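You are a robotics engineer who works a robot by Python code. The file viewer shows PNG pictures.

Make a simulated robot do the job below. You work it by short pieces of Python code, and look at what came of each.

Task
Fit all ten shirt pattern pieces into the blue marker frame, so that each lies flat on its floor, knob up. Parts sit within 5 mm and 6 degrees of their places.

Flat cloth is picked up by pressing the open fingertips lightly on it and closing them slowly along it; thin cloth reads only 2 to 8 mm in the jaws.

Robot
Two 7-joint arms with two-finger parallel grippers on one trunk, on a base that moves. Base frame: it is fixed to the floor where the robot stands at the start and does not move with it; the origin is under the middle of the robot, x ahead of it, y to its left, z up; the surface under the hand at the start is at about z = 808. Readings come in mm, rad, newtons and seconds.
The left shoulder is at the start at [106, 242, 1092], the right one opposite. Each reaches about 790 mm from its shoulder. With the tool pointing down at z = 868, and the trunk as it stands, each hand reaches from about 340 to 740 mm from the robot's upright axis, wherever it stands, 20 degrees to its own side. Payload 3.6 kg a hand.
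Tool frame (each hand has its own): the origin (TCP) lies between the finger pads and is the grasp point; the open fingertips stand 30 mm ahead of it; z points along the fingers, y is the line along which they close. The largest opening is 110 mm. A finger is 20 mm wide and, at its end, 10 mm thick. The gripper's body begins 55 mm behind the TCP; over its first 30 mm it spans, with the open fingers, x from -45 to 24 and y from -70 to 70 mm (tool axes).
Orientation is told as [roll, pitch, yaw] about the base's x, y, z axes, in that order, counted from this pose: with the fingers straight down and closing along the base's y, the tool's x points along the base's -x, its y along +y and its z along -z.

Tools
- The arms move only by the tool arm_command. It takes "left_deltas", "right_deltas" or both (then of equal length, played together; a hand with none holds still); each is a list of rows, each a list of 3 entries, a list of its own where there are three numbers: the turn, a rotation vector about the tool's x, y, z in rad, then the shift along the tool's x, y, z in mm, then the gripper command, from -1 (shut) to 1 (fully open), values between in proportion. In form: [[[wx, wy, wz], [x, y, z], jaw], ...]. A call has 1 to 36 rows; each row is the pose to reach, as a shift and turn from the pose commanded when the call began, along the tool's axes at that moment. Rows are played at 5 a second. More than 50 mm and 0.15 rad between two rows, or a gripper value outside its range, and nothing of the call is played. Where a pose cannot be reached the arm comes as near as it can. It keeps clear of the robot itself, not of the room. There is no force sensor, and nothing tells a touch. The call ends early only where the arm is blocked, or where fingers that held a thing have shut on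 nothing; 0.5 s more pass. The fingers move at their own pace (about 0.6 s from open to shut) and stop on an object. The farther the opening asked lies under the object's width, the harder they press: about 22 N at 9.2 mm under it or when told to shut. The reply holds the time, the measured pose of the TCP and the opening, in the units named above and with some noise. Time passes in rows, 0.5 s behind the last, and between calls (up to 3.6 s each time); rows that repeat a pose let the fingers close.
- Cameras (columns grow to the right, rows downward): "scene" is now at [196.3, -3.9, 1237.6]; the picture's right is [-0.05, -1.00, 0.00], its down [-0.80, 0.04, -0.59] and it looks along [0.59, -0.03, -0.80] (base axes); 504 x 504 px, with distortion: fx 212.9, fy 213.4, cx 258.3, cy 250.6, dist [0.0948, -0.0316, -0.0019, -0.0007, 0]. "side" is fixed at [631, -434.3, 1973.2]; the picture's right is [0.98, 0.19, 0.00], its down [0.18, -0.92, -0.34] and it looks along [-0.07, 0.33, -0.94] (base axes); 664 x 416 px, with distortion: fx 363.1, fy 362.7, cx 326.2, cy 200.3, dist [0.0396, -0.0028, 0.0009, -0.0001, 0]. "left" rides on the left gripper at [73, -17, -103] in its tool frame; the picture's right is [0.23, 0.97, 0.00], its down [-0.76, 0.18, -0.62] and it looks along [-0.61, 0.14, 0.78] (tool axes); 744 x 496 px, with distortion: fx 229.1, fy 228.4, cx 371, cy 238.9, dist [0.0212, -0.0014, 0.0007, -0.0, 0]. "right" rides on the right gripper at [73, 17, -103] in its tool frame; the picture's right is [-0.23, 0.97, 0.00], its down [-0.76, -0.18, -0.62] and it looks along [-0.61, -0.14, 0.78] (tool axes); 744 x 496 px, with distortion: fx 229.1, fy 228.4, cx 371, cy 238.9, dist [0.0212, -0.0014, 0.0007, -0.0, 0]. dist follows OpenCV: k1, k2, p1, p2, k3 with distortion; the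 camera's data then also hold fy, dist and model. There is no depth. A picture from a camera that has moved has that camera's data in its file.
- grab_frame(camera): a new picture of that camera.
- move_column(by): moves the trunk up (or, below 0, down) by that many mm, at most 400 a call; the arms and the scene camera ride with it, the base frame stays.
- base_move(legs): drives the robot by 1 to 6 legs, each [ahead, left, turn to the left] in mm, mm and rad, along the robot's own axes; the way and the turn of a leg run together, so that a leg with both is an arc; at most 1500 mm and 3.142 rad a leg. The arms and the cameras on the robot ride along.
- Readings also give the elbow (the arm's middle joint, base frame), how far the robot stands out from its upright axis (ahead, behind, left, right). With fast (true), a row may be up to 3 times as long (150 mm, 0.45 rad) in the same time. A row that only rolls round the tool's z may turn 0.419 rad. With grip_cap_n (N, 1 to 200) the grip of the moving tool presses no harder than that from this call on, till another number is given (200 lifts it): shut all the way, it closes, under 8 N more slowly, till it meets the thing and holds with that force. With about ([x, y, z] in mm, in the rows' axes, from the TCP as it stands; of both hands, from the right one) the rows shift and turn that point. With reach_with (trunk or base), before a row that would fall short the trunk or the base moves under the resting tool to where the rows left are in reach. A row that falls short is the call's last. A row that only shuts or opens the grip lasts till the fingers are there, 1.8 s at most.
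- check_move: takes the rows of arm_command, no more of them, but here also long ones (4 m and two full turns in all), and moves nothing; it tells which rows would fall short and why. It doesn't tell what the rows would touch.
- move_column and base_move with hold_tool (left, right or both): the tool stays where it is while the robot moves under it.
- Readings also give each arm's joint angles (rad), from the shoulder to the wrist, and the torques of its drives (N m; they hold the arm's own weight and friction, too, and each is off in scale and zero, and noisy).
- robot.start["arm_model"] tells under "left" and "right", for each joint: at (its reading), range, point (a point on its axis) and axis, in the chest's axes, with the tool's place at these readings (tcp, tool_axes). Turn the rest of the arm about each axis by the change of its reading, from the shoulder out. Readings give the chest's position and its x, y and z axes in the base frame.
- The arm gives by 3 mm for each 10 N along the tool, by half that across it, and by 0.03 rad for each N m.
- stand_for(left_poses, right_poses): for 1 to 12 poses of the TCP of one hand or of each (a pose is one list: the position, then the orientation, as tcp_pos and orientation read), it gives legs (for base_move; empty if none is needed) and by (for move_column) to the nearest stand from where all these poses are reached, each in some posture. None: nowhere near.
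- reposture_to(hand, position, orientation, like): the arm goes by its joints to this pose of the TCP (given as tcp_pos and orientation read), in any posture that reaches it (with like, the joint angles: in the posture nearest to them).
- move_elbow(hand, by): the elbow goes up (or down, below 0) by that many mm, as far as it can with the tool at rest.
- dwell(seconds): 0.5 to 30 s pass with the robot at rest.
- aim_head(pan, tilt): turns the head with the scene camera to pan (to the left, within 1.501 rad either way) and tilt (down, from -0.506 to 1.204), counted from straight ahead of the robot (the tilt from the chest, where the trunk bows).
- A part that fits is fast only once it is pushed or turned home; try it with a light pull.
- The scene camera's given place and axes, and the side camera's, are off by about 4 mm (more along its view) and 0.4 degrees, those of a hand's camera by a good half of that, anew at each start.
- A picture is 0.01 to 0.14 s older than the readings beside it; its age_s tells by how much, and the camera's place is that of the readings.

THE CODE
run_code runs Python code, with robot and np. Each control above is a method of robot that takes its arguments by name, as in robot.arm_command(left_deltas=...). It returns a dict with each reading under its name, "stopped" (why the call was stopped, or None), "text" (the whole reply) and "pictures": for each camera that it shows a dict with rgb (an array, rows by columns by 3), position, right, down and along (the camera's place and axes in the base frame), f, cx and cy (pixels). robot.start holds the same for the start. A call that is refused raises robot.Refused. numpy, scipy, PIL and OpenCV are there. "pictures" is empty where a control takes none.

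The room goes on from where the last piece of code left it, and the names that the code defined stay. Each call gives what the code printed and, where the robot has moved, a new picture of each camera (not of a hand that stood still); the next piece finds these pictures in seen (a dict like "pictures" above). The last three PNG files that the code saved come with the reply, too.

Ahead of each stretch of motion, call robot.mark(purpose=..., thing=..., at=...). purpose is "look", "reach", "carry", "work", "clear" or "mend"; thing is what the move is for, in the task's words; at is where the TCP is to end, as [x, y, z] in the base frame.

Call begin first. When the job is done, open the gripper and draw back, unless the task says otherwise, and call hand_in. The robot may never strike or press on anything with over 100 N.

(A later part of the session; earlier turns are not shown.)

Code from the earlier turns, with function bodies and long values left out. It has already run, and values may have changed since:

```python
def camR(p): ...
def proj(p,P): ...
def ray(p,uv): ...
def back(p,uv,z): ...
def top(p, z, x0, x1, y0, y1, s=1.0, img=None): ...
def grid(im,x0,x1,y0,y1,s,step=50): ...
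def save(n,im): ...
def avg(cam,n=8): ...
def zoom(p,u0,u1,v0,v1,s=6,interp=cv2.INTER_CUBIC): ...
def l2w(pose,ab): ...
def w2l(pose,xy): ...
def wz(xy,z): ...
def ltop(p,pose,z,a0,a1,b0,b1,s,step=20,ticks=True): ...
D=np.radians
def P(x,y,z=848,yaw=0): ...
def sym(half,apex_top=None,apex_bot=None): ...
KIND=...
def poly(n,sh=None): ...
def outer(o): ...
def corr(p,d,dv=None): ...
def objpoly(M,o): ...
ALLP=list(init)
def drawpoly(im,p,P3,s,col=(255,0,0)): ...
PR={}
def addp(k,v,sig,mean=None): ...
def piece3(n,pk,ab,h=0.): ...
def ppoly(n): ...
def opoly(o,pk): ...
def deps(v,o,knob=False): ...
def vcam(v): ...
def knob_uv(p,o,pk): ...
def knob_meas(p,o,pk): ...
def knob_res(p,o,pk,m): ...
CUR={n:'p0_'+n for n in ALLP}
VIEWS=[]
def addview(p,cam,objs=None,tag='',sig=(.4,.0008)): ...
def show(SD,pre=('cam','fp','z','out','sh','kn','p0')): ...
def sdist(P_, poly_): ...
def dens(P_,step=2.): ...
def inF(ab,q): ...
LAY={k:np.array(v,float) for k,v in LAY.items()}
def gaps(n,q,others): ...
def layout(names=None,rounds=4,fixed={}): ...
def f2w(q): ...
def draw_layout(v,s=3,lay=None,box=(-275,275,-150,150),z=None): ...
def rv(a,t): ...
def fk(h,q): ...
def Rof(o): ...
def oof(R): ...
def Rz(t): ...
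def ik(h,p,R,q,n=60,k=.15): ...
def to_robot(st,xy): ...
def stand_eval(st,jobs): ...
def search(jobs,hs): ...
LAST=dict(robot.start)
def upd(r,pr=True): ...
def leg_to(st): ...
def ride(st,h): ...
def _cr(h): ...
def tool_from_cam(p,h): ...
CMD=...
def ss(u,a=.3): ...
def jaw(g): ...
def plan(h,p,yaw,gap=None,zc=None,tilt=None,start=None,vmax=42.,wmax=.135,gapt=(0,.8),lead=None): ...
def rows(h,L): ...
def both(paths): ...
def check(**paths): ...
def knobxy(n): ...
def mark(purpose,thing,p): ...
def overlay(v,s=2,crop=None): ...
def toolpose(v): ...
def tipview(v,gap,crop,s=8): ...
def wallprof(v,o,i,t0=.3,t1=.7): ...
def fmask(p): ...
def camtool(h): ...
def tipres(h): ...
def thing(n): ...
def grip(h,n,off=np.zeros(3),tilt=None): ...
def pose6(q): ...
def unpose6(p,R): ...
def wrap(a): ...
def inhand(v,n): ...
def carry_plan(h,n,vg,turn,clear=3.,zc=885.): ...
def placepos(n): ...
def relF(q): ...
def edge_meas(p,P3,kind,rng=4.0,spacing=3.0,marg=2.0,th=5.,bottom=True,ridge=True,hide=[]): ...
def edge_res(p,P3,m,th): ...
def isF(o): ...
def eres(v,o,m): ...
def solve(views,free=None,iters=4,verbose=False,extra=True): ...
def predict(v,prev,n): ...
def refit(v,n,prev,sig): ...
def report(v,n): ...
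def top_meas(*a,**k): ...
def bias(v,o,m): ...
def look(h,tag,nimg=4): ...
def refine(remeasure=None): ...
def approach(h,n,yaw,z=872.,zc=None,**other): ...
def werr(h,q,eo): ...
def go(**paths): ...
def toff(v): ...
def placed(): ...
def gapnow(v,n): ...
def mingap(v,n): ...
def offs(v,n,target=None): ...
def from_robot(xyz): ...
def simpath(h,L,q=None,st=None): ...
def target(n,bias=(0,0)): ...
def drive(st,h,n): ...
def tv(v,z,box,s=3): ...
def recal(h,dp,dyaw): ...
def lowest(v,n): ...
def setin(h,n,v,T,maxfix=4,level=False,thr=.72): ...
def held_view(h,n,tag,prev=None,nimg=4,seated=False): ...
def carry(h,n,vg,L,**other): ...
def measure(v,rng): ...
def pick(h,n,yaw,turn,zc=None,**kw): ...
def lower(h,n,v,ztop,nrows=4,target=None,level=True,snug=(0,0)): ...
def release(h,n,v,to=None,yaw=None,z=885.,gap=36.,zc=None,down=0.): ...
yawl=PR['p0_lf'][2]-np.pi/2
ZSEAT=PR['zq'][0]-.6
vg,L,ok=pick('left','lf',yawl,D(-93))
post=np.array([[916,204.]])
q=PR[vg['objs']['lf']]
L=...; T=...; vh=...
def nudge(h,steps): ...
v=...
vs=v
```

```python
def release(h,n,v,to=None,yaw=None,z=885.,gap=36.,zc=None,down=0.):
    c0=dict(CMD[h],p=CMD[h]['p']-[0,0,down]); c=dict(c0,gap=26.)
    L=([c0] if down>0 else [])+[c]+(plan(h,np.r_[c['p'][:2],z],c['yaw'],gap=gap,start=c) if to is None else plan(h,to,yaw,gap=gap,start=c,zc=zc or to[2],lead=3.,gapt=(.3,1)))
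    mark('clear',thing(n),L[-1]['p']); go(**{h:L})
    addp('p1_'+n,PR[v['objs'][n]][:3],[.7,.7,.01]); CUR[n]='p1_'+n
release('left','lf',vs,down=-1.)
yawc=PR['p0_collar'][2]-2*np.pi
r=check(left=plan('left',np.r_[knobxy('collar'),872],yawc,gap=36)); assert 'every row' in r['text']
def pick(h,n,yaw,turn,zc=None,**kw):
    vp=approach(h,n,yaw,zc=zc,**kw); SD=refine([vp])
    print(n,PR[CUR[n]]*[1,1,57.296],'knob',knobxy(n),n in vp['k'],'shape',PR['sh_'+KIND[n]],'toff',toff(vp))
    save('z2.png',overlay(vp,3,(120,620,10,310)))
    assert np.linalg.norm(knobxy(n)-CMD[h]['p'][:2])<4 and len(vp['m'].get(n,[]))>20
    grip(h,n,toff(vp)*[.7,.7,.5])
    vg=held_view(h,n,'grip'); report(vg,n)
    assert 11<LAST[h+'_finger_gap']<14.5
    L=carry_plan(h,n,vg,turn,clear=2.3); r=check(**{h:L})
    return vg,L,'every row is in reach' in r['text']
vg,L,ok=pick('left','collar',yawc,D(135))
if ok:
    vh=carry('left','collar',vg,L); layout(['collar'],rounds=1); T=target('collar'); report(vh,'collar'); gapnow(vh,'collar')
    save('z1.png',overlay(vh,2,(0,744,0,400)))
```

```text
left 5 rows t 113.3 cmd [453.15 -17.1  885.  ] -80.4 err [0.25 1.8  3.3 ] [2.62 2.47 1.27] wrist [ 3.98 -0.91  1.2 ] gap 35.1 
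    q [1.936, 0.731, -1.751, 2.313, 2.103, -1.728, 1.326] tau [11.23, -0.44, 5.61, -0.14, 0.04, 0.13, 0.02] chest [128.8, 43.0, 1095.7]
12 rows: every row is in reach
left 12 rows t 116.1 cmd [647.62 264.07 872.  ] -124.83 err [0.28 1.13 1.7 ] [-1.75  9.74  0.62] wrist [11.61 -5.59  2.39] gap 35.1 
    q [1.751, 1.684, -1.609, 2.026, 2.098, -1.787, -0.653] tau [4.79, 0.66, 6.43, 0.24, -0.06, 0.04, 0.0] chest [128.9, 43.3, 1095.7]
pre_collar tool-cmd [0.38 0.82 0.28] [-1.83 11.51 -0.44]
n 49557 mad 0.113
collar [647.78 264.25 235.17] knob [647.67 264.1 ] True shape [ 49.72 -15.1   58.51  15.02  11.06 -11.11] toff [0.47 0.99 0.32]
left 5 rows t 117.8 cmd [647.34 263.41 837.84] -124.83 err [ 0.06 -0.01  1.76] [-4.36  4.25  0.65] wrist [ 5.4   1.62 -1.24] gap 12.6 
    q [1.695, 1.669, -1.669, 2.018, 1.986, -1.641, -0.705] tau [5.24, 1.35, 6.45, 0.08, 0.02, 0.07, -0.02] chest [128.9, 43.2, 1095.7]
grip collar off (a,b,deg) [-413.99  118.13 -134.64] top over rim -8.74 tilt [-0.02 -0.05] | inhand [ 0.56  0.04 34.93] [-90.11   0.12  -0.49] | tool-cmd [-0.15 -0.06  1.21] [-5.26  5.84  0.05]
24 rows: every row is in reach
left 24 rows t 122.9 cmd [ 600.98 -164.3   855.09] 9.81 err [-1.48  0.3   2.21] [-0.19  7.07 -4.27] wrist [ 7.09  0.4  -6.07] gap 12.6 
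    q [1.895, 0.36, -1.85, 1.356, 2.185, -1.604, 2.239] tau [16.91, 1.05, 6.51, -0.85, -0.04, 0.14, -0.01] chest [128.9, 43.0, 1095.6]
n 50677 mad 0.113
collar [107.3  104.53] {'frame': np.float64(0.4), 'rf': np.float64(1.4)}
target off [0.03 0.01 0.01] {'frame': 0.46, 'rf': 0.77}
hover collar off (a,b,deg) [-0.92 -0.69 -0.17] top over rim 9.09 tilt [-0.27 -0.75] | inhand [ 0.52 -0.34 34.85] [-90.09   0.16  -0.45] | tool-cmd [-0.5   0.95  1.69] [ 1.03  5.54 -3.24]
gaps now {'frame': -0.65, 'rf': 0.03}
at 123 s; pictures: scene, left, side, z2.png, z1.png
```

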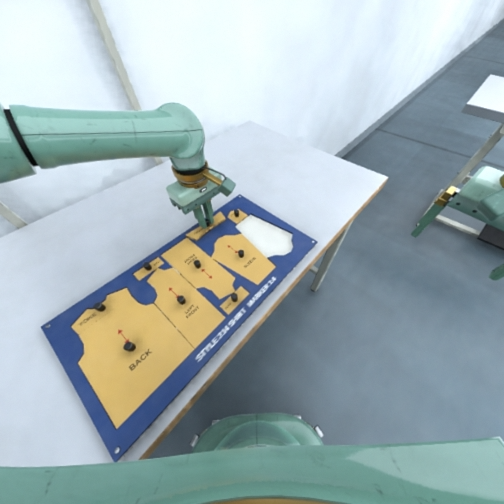

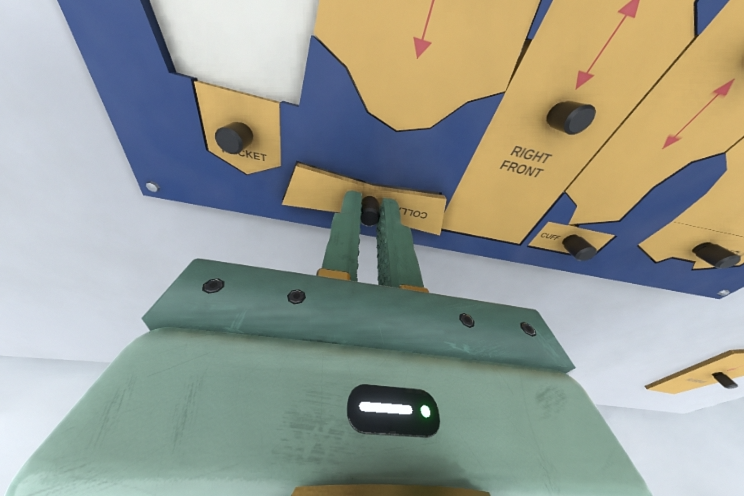

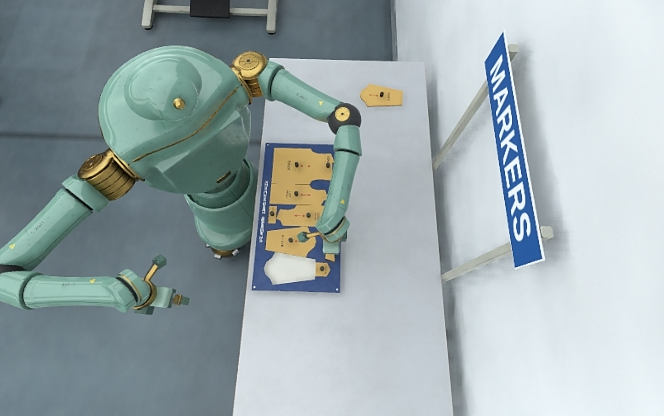

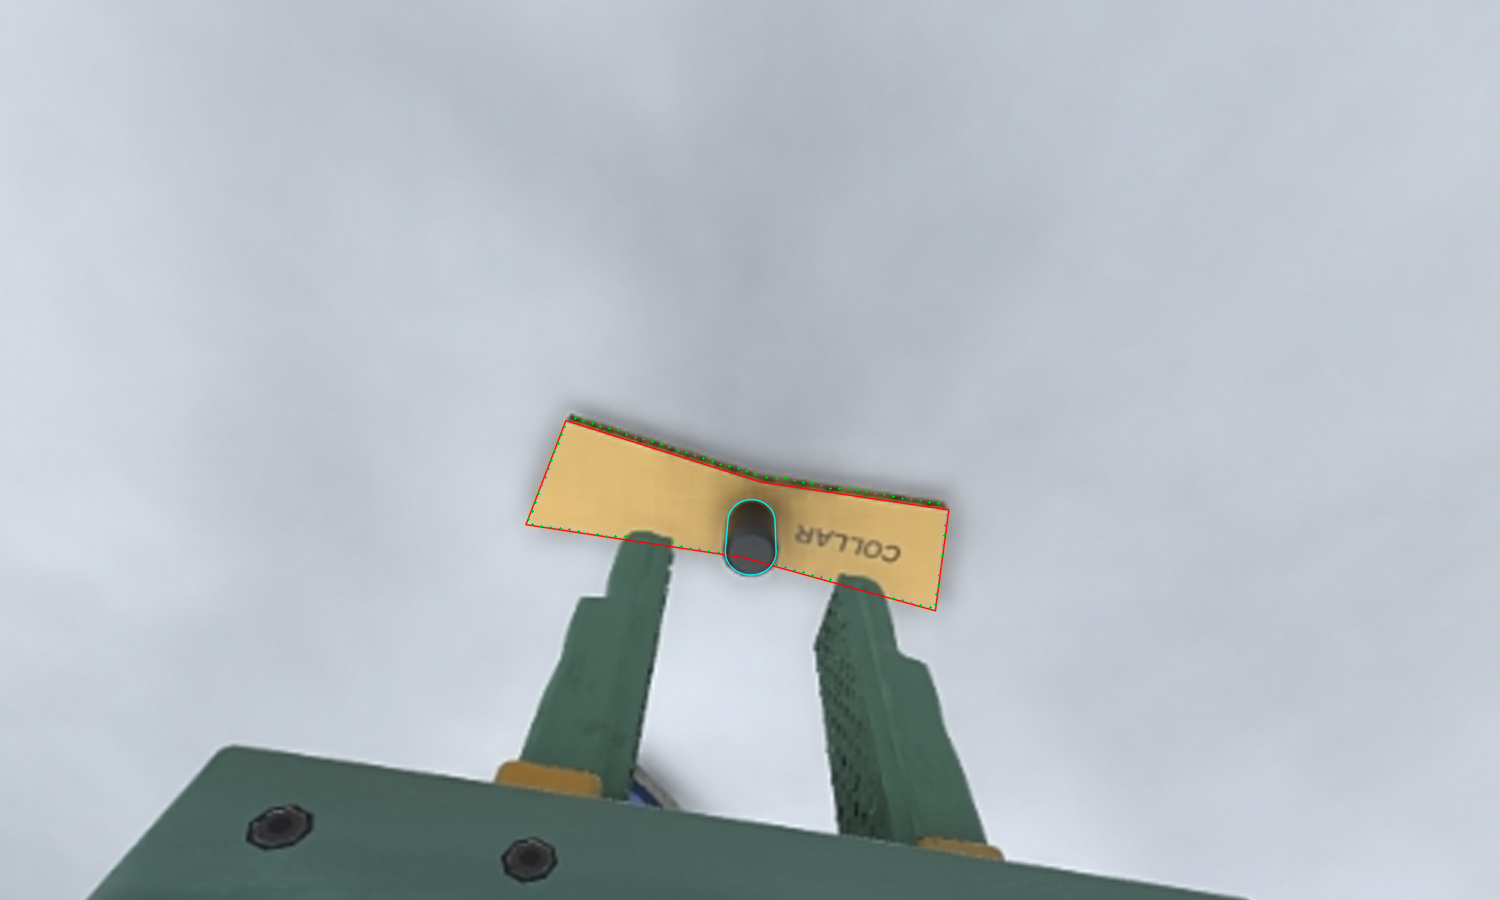

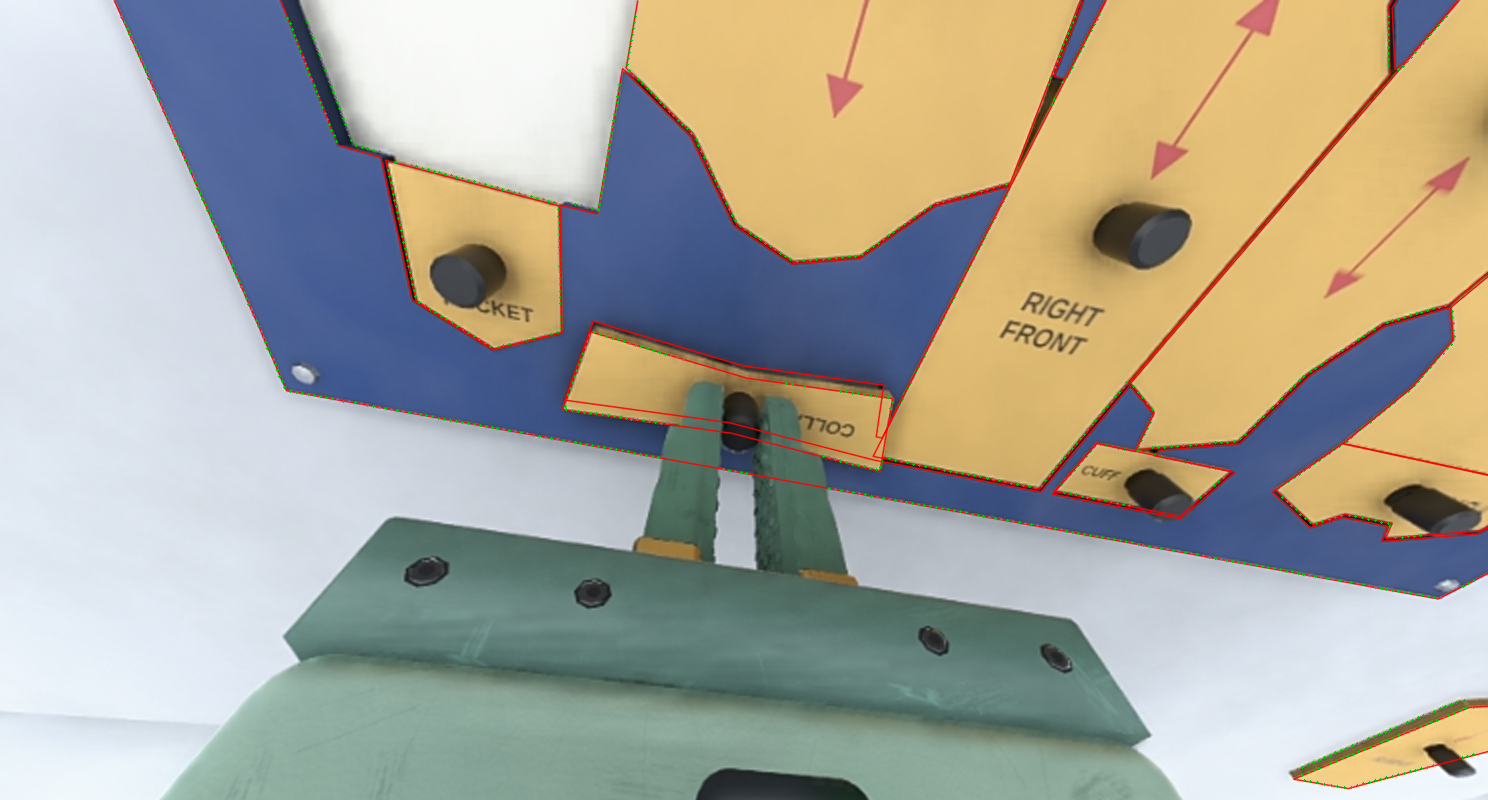

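```python
vs=setin('left','collar',vh,T+[0,.1,0],thr=.4); print(lowest(vs,'collar'))
```

```text
offs 1.42 underside 3.61..4.52
shift [ 0.94 -0.8  -3.01] turn deg [0.   0.   0.18]
left 2 rows t 123.5 cmd [ 601.93 -165.1   852.08] 9.99 err [0.17 0.5  1.82] [2.72 7.59 1.65] wrist [ 9.22 -3.43  1.28] gap 12.6 
    q [1.89, 0.356, -1.852, 1.342, 2.185, -1.602, 2.239] tau [17.42, -0.29, 5.98, -1.61, 0.1, 0.17, 0.0] chest [129.3, 42.1, 1096.9]
rim collar off (a,b,deg) [ 0.07  0.02 -0.09] top over rim 6.65 tilt [-0.27 -0.79] | inhand [ 0.47 -0.19 34.88] [-90.11   0.13  -0.46] | tool-cmd [-0.58  0.72  2.3 ] [ 1.51  6.22 -4.68]
gaps now {'frame': 0.48, 'rf': 0.9}
   offs 0.20 underside 1.16..2.09
shift [ 0.06  0.04 -7.76] turn deg [0.   0.   0.07]
left 3 rows t 124.2 cmd [ 601.99 -165.06  844.31] 10.06 err [-1.09  0.66  2.29] [0.92 6.26 1.47] wrist [ 6.89 -1.06  0.36] gap 12.6 
    q [1.876, 0.354, -1.854, 1.342, 2.166, -1.588, 2.236] tau [14.59, -0.02, 5.87, -1.01, -0.02, 0.27, -0.06] chest [128.8, 42.6, 1097.1]
seat collar off (a,b,deg) [-0.07 -0.54  0.11] top over rim -0.24 tilt [ 0.18 -0.34] | inhand [ 0.65 -0.22 34.35] [-90.28  -0.21  -0.11] | tool-cmd [-1.13  0.85  2.65] [-0.16  4.    0.59]
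(np.float64(-5.5070833233235135), np.float64(-4.992205054089595))
at 124 s; pictures: scene, left, side, z1.png
```

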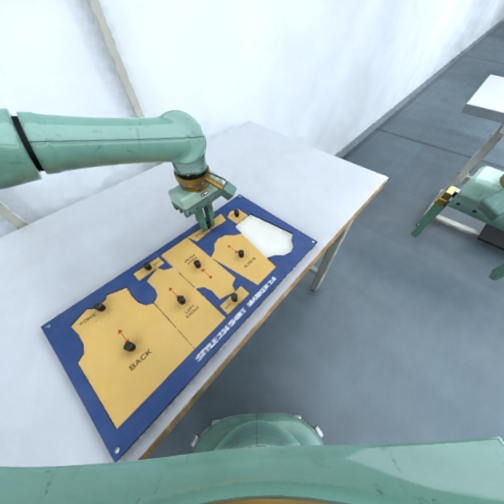

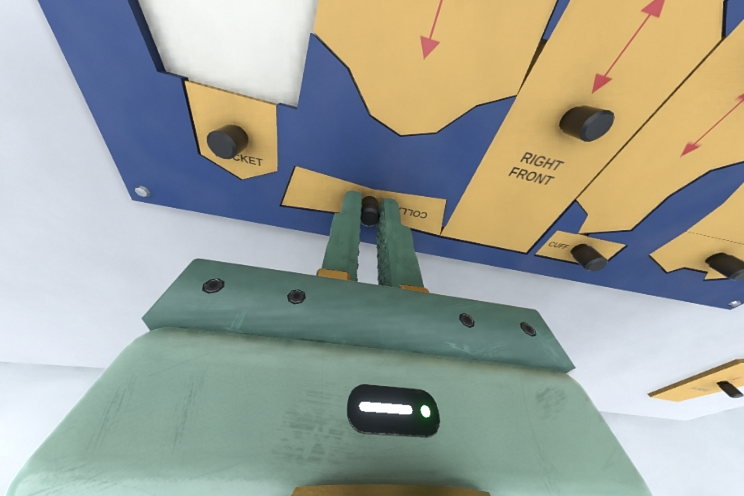

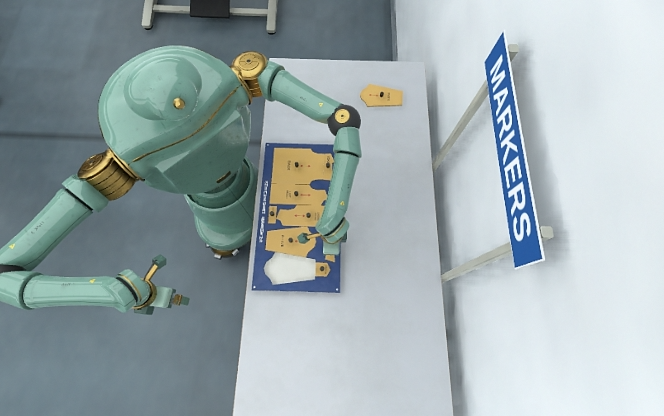

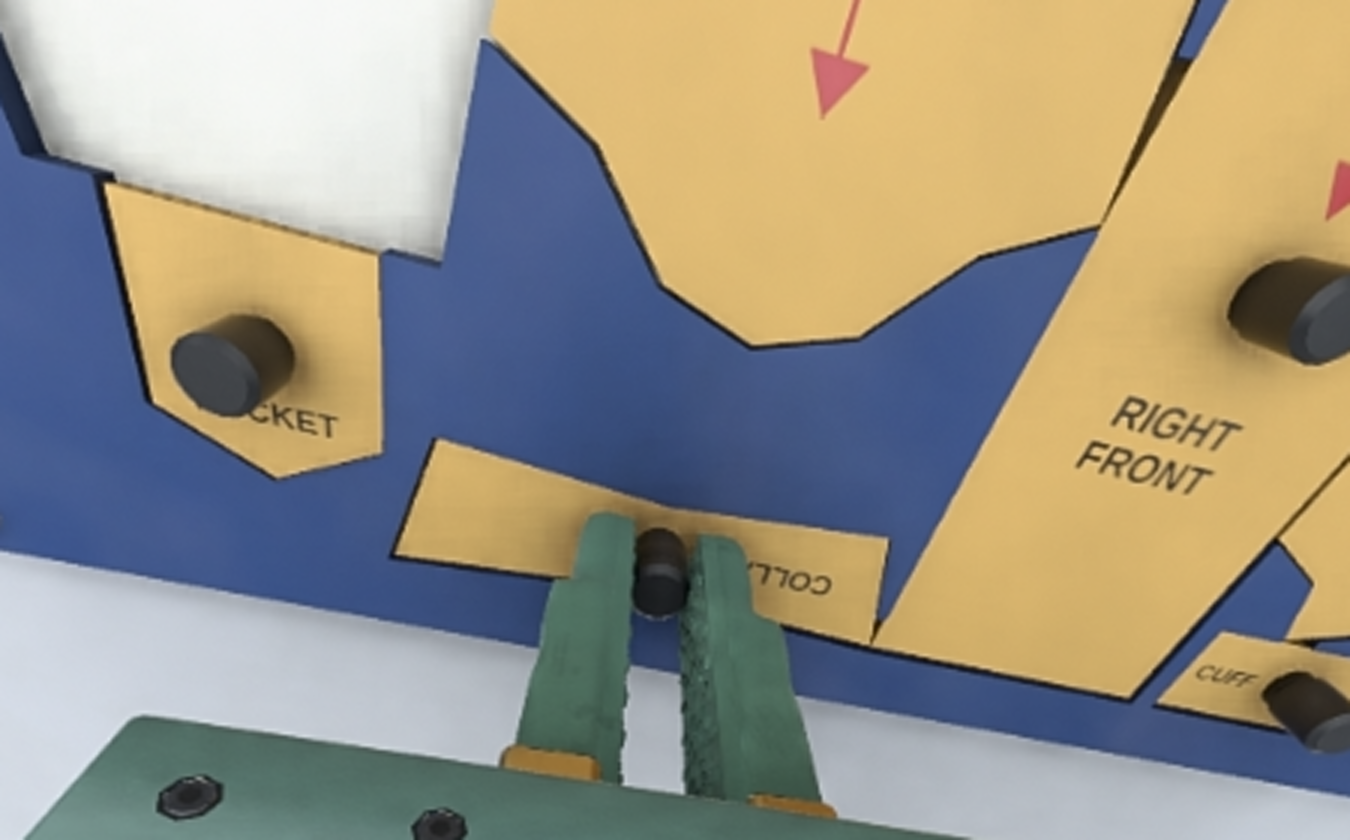

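```python
recal('left',np.array([0,.7,1.2]),0)
release('left','collar',vs)
yaws=D(-75)
r=check(left=plan('left',np.r_[knobxy('slB'),872],yaws,gap=36)); assert 'every row' in r['text']
vg,L,ok=pick('left','slB',yaws,D(4))
if ok:
    L=carry_plan('left','slB',vg,D(4),clear=3.)
    vh=carry('left','slB',vg,L); layout(['slB'],rounds=1); T=target('slB'); report(vh,'slB'); gapnow(vh,'slB')
    save('z1.png',overlay(vh,2,(0,744,0,400)))
```

```text
left 5 rows t 125.8 cmd [ 601.99 -164.36  885.  ] 10.06 err [ 0.11 -0.44  1.4 ] [0.92 6.26 1.47] wrist [ 6.87 -1.15  0.69] gap 35.6 
    q [1.963, 0.36, -1.861, 1.356, 2.26, -1.642, 2.251] tau [16.9, -0.09, 6.34, -1.84, 0.14, -0.01, -0.07] chest [129.3, 42.1, 1096.8]
21 rows: every row is in reach
left 21 rows t 130.4 cmd [679.69 444.21 872.  ] -75.0 err [ 0.81  0.09 -0.2 ] [-4.72  5.98  2.99] wrist [ 9.28 -5.64  5.78] gap 35.6 
    q [2.04, 1.922, -1.796, 1.639, 2.112, -1.904, -0.344] tau [1.44, -3.92, 6.95, 0.44, -0.08, 0.09, -0.06] chest [129.2, 42.6, 1096.9]
pre_slB tool-cmd [ 0.1   0.84 -0.32] [-5.37  5.72  0.2 ]
n 52949 mad 0.115
slB [680.27 444.31 185.18] knob [679.63 444.25] True shape [ 31.52 -80.2   51.42  51.17  33.63  60.14  18.7   77.03  82.95] toff [ 0.04  0.79 -0.36]
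left 5 rows t 132.1 cmd [679.6  443.7  838.18] -75.0 err [0.2  0.9  0.32] [-3.04  7.47  0.99] wrist [ 9.12 -8.13  4.18] gap 13.0 
    q [2.073, 1.916, -1.923, 1.62, 2.035, -1.777, -0.407] tau [1.74, -4.18, 6.85, 0.31, -0.01, 0.1, -0.02] chest [129.2, 42.6, 1097.0]
grip slB off (a,b,deg) [-668.89  309.     -4.56] top over rim -8.74 tilt [-0.05  0.04] | inhand [-0.87  0.75 33.92] [170.07  -0.1   -0.49] | tool-cmd [ 0.82  1.93 -0.17] [-3.44  8.87  1.66]
24 rows: every row is in reach
left 24 rows t 137.4 cmd [ 488.72 -265.88  854.75] -70.44 err [-1.32 -1.22  1.35] [-0.12  6.32 -0.5 ] wrist [ 5.42  1.88 -2.27] gap 12.9 
    q [1.819, -0.009, -1.74, 1.155, 2.168, -1.7, 1.07] tau [17.0, 0.89, 6.23, -0.74, 0.04, 0.11, -0.1] chest [129.2, 42.1, 1096.8]
n 53833 mad 0.115
slB [189.12 -22.51] {'frame': np.float64(0.4), 'slA': np.float64(1.0), 'pocket': np.float64(0.6)}
target off [-0.04  0.09 -0.07] {'frame': 0.25, 'slA': 1.17, 'pocket': 0.99}
hover slB off (a,b,deg) [-0.35 -1.51 -0.27] top over rim 8.75 tilt [ 0.01 -0.05] | inhand [-0.96  0.69 33.96] [170.05  -0.08  -0.47] | tool-cmd [-1.67  0.16  0.79] [-2.36  6.95 -2.72]
gaps now {'frame': -1.08, 'slA': 0.89, 'pocket': 2.51}
at 137 s; pictures: scene, left, side, z2.png, z1.png
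```

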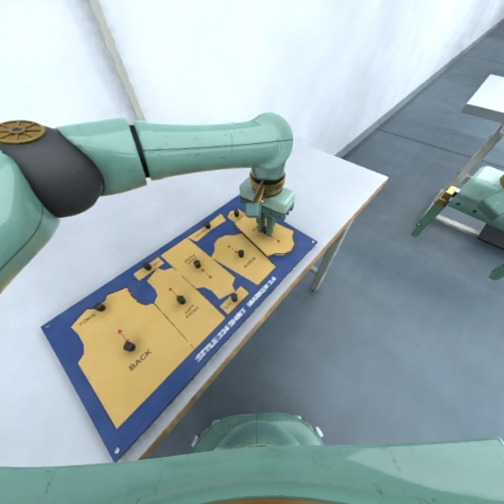

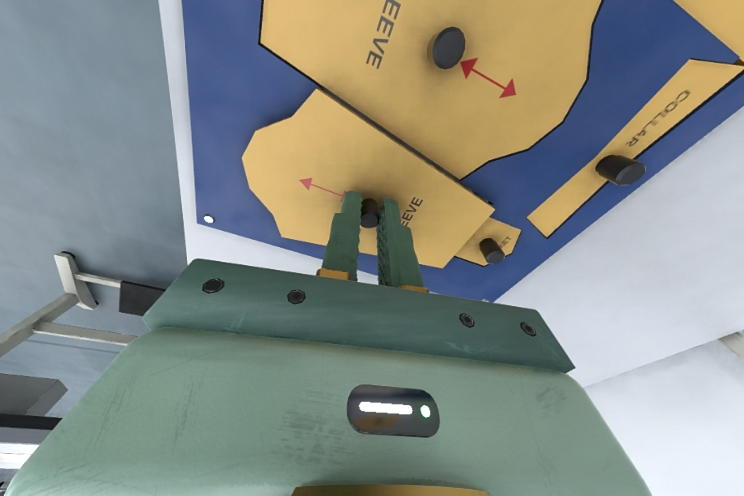

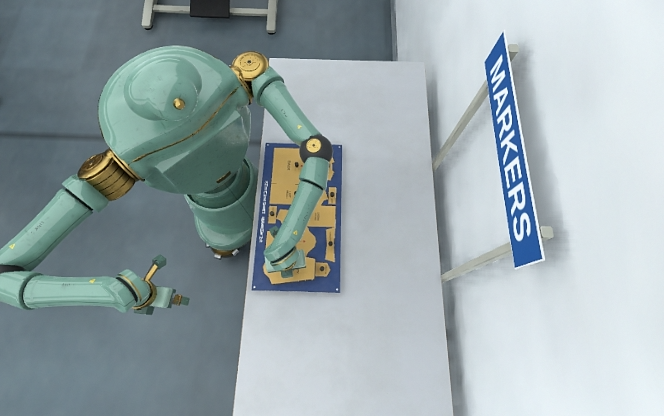

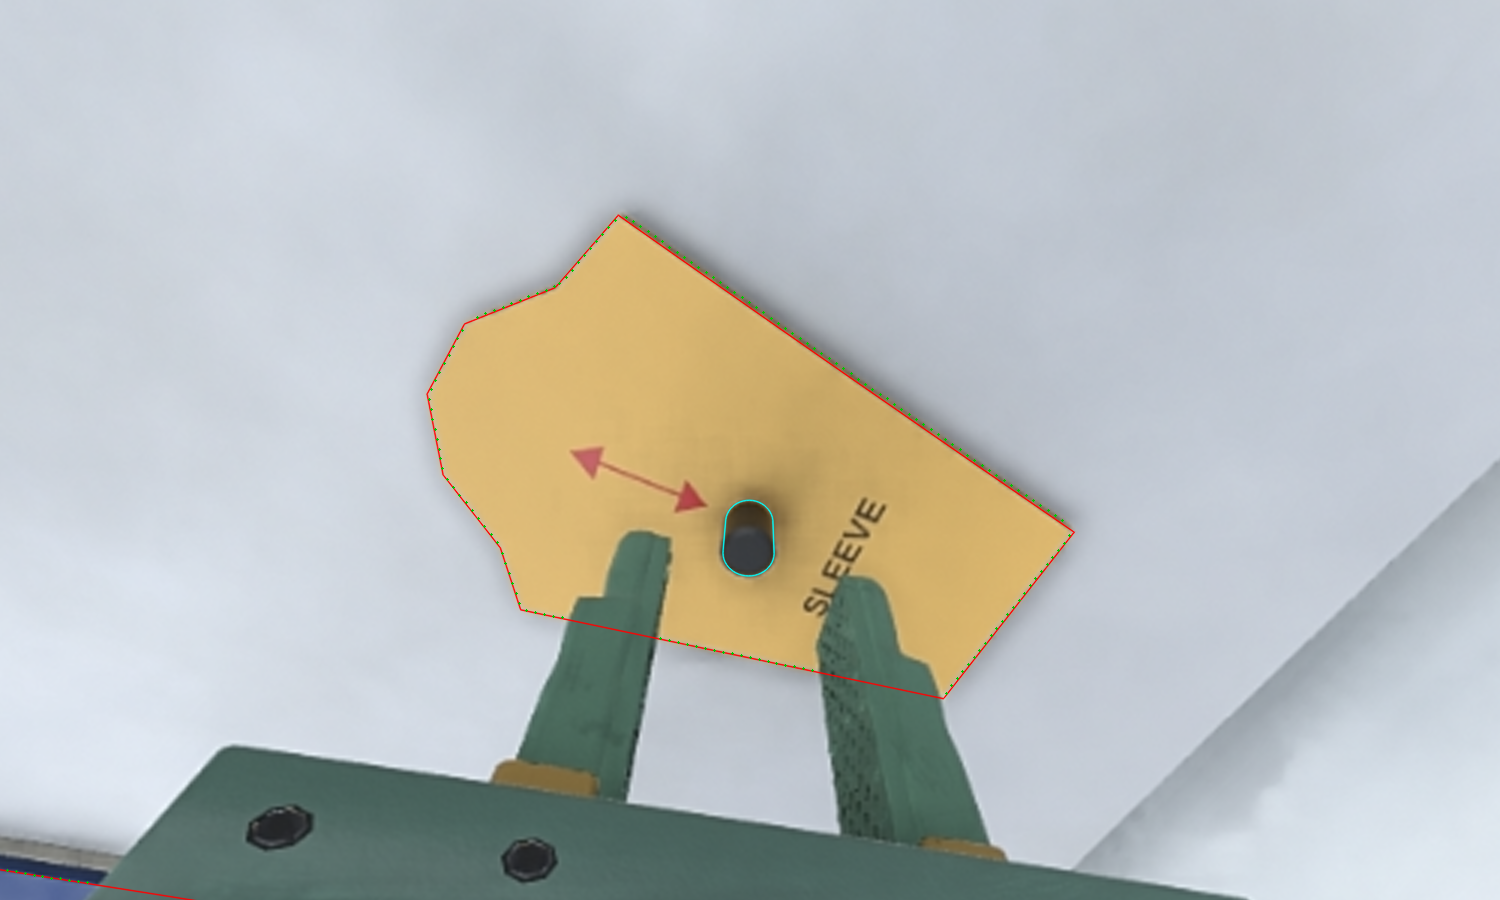

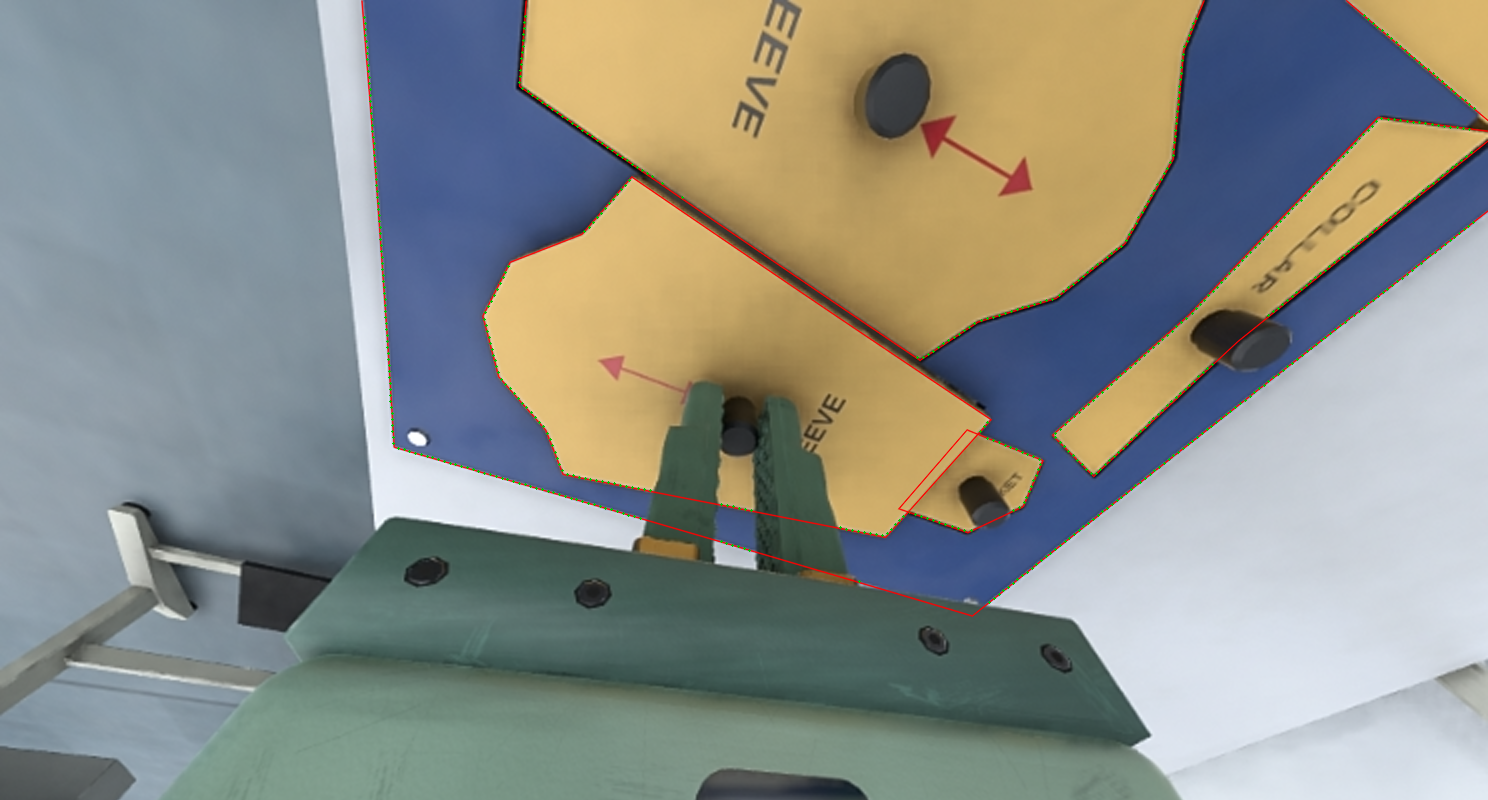

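```python
vs=setin('left','slB',vh,LAY['slB']+[0,.05,0],thr=.45); print(lowest(vs,'slB'))
```

```text
offs 2.01 underside 3.67..3.82
shift [ 1.59 -0.08 -3.07] turn deg [0.   0.   0.27]
left 2 rows t 138.0 cmd [ 490.31 -265.96  851.68] -70.17 err [-0.01 -0.84  2.02] [-0.14  6.32 -5.29] wrist [ 5.49  1.79 -7.03] gap 12.9 
    q [1.812, -0.009, -1.738, 1.145, 2.162, -1.698, 1.058] tau [17.28, 0.24, 6.5, -0.23, 0.03, 0.14, 0.04] chest [129.3, 42.1, 1096.8]
rim slB off (a,b,deg) [-0.12  1.37 -0.24] top over rim 7.00 tilt [-0.12 -0.12] | inhand [-0.7   0.52 33.91] [170.04   0.04  -0.58] | tool-cmd [-0.12  0.33  2.05] [-2.75  7.59 -6.79]
gaps now {'frame': -1.12, 'slA': 0.72, 'pocket': -0.35}
   offs 1.68 underside 1.78..2.23
shift [-1.29 -0.35 -2.68] turn deg [0.   0.   0.24]
left 2 rows t 138.7 cmd [ 489.03 -266.31  849.  ] -69.93 err [-0.93  1.21  1.2 ] [ 2.3   8.29 -1.4 ] wrist [ 9.05 -0.81 -2.41] gap 12.9 
    q [1.808, -0.009, -1.742, 1.147, 2.157, -1.691, 1.066] tau [16.7, 0.54, 6.46, -0.41, -0.05, 0.08, -0.08] chest [129.2, 42.1, 1096.8]
rim slB off (a,b,deg) [-0.2   0.14  0.29] top over rim 3.71 tilt [-0.07 -0.16] | inhand [-0.72  0.52 33.92] [170.09   0.04  -0.62] | tool-cmd [-0.06  0.52  1.46] [-1.78  7.77 -2.54]
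gaps now {'frame': -0.05, 'slA': 0.85, 'pocket': 0.88}
   offs 0.65 underside -1.53..-1.03
shift [-0.04 -0.15 -4.8 ] turn deg [ 0.   0.  -0.2]
left 3 rows t 139.5 cmd [ 488.99 -266.46  844.2 ] -70.14 err [-0.19  0.46  2.  ] [0.44 7.6  2.13] wrist [7.03 1.43 0.27] gap 12.9 
    q [1.799, -0.012, -1.744, 1.14, 2.147, -1.684, 1.061] tau [15.4, 0.74, 5.85, -0.69, -0.08, 0.01, -0.04] chest [129.0, 42.2, 1096.9]
seat slB off (a,b,deg) [-0.35  0.64 -0.1 ] top over rim -0.09 tilt [-0.51  0.36] | inhand [-0.6   0.71 33.44] [169.73   0.45  -0.1 ] | tool-cmd [0.3  0.74 1.98] [-2.28  7.67  0.57]
(np.float64(-5.874458483799344), np.float64(-4.314725129247677))
at 140 s; pictures: scene, left, side, z1.png
```

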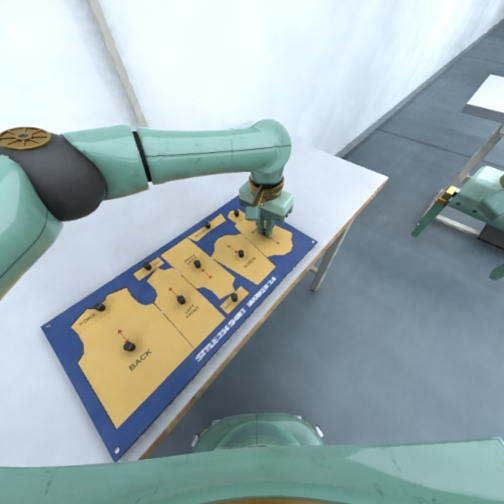

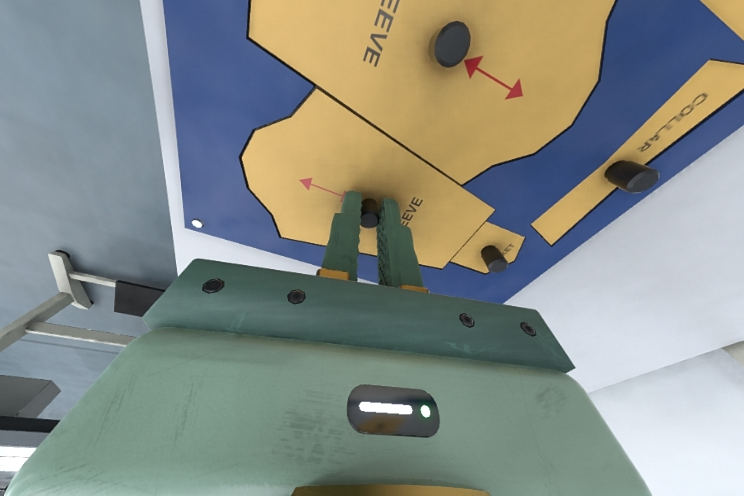

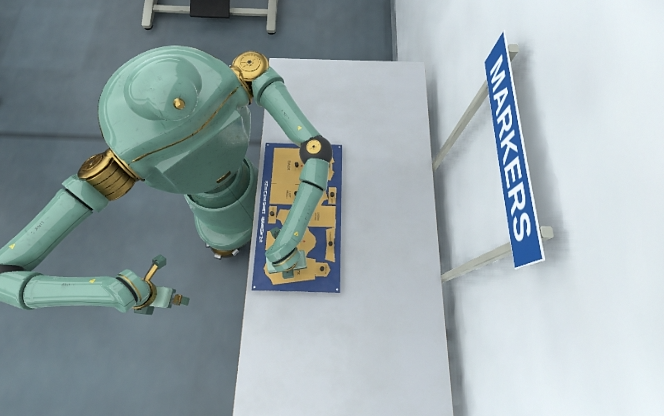

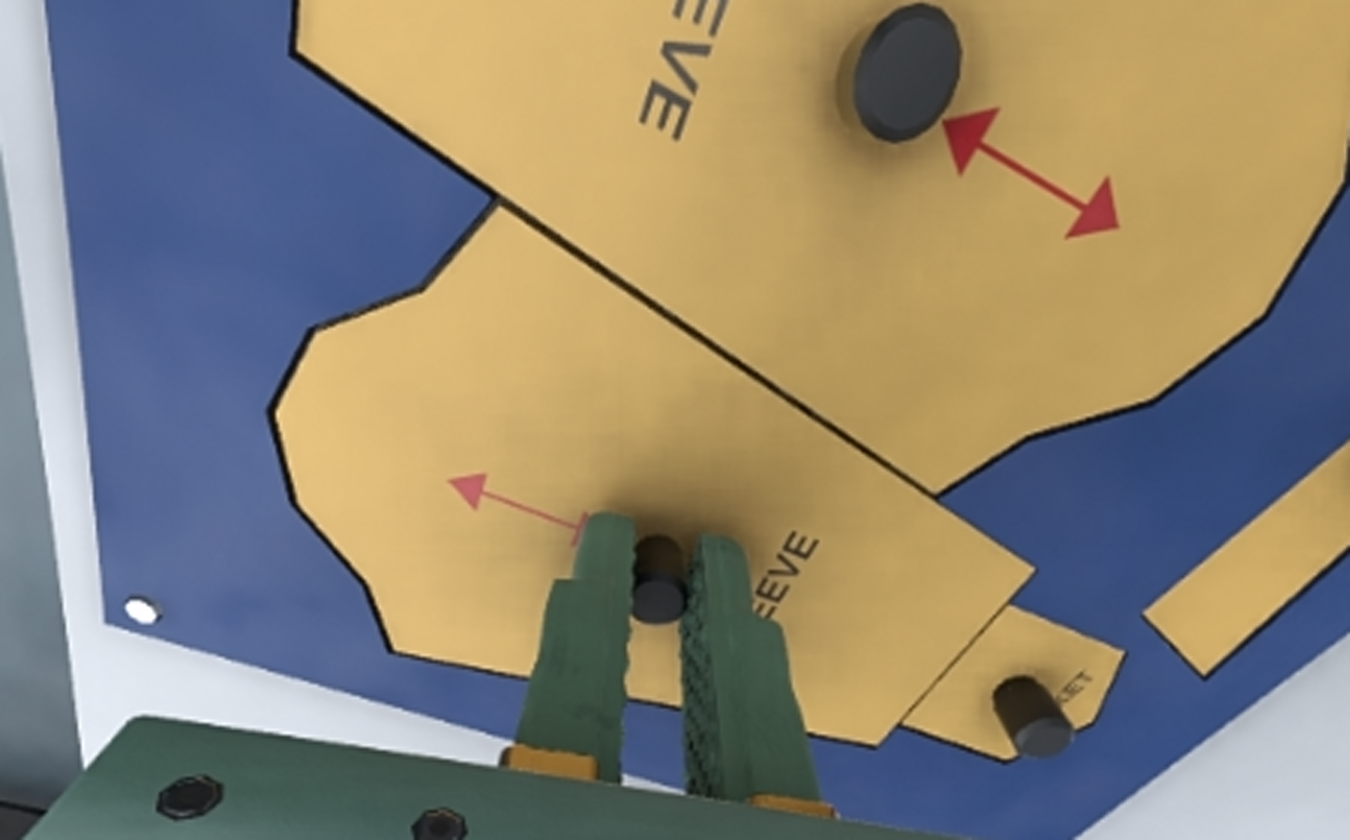

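```python
to=np.array([530,20,1060.])
r=check(left=plan('left',to,CMD['left']['yaw'],gap=110,zc=1060,lead=3.)); assert 'every row' in r['text']
release('left','slB',vs,to=to,yaw=CMD['left']['yaw'],gap=110)
fin=[look('left','final',6),look('scene','final',6),look('side','final',6)]
refine(fin)
# free height and lean of every piece, from all pictures taken since it was let go
for n in ALLP:
    k='hF_'+n; addp(k,np.r_[PR['p1_'+n],PR['zq'][0],0,0],[3,3,.05,4,.08,.08])
    vv=[dict(v,objs={n:k},m={n:v['m'][n]},k={}) for v in VIEWS if v['objs'].get(n)=='p1_'+n and n in v['m']]
    sd=solve(vv,lambda kk:kk==k,4,extra=False)[k]; q=PR[k]; e=relF(q)-LAY[n]
    k2='hG_'+n; addp(k2,np.r_[PR['p1_'+n],PR['zq'][0],0,0],[3,3,.05,4,.08,.08])
    solve([dict(v,objs={n:k2},m={n:v['m'][n]},k={}) for v in fin if n in v['m']],lambda kk:kk==k2,4,extra=False)
    print('%-7s off %s mm, %.2f deg; top over rim %.2f; lean %s | last pictures only: off %s top %.1f'%(n,e[:2],np.degrees(wrap(e[2])),q[3]-PR['zf'][0],np.degrees(q[4:]),(relF(PR[k2])-LAY[n])[:2],PR[k2][3]-PR['zf'][0]))
save('z1.png',ltop(vcam(fin[1]),PR['fp'],PR['zf'][0],-275,275,-150,150,2.6,ticks=False))
save('z2.png',ltop(vcam(fin[0]),PR['fp'],PR['zf'][0],-275,275,-150,150,2.6,ticks=False))
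```

```text
14 rows: every row is in reach
left 15 rows t 143.1 cmd [ 530.   20. 1060.] -70.14 err [1.1 0.5 1. ] [-0.14  6.32 -4.88] wrist [ 4.94  2.22 -5.41] gap 109.7 
    q [2.388, 0.902, -1.703, 2.061, 2.742, -2.079, 1.265] tau [10.78, -2.7, 5.13, -3.09, 0.13, -0.02, -0.08] chest [129.2, 42.4, 1096.8]
final tool-cmd [1.24 0.26 0.91] [-2.01  2.96 -2.04]
n 57038 mad 0.117
back    off [-0.19 -0.06] mm, 0.20 deg; top over rim -0.47; lean [-0.1   0.05] | last pictures only: off [-0.13 -0.25] top -0.4
yoke    off [-0.49 -0.6 ] mm, 0.21 deg; top over rim -0.64; lean [ 0.13 -0.31] | last pictures only: off [-0.43 -0.47] top -0.9
lf      off [ 0.04 -0.21] mm, 0.29 deg; top over rim -0.67; lean [0.16 0.02] | last pictures only: off [ 0.11 -0.17] top -0.5
rf      off [ 0.4  -0.32] mm, -0.39 deg; top over rim -0.57; lean [-0.08  0.03] | last pictures only: off [ 0.29 -0.26] top -0.4
slA     off [-0.25 -0.13] mm, 0.00 deg; top over rim -0.52; lean [-0.22 -0.03] | last pictures only: off [-0.21 -0.14] top -0.6
slB     off [0.34 0.91] mm, 0.13 deg; top over rim -0.56; lean [-0.35 -0.03] | last pictures only: off [0.34 0.91] top -0.6
collar  off [-0.04 -0.37] mm, 0.06 deg; top over rim -0.45; lean [ 0.1  -0.76] | last pictures only: off [-0.09 -0.54] top -0.2
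cuff1   off [ 0.28 -0.53] mm, -0.46 deg; top over rim -0.46; lean [ 0.24 -0.48] | last pictures only: off [ 0.03 -0.8 ] top 0.1
cuff2   off [0.33 0.32] mm, 0.03 deg; top over rim -0.55; lean [0.07 0.06] | last pictures only: off [0.18 0.26] top -0.7
pocket  off [-0.19  0.47] mm, 0.05 deg; top over rim -0.58; lean [0.12 0.04] | last pictures only: off [-0.25  0.3 ] top -0.3
at 143 s; pictures: scene, left, side, z1.png, z2.png
```

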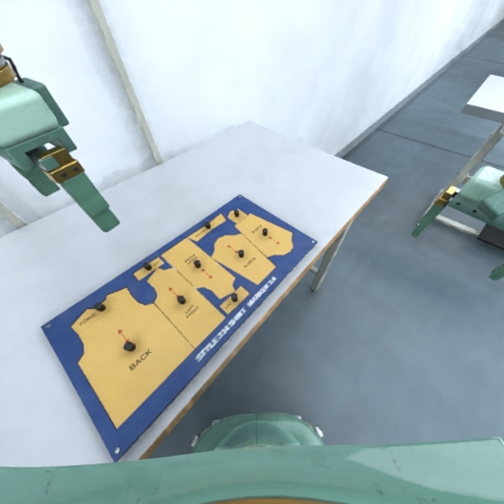

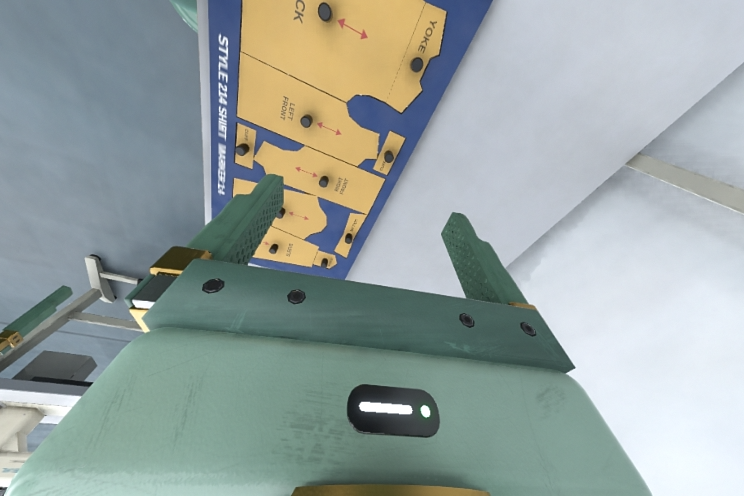

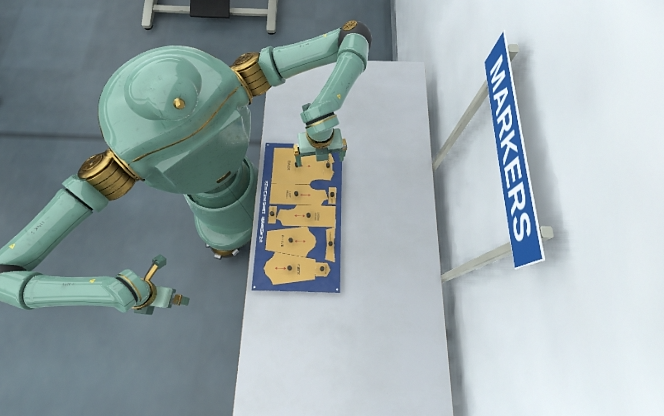

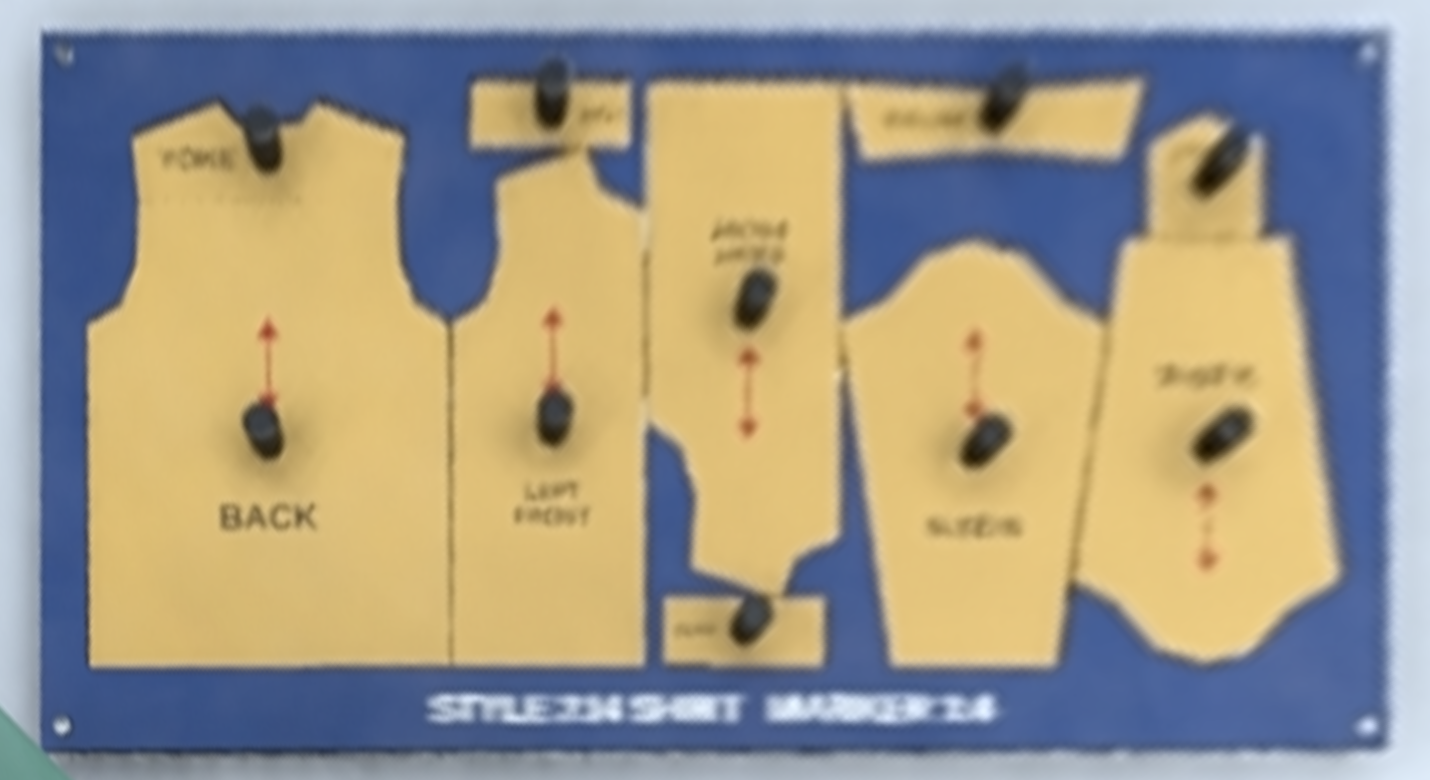

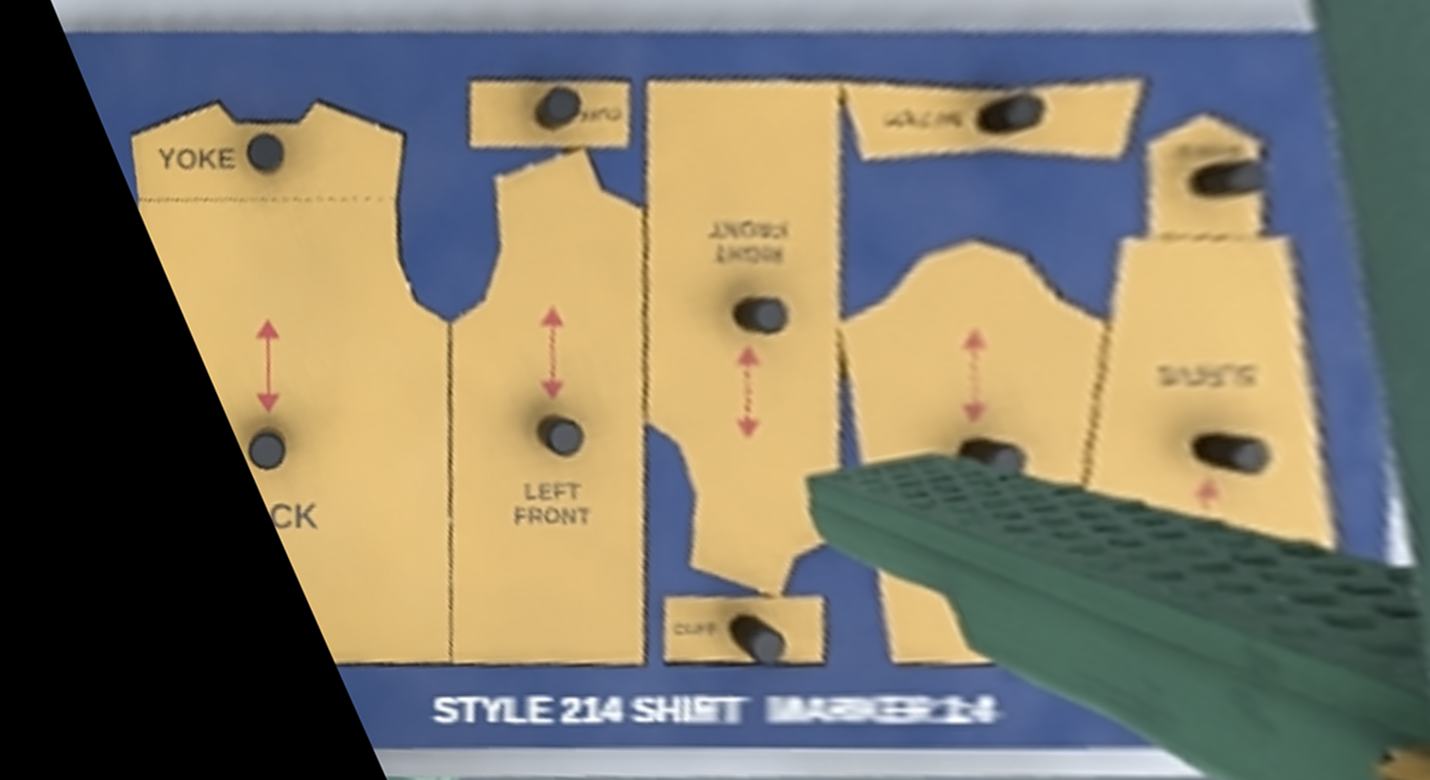

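Request:
hand_in()

```text
Handed in.
```

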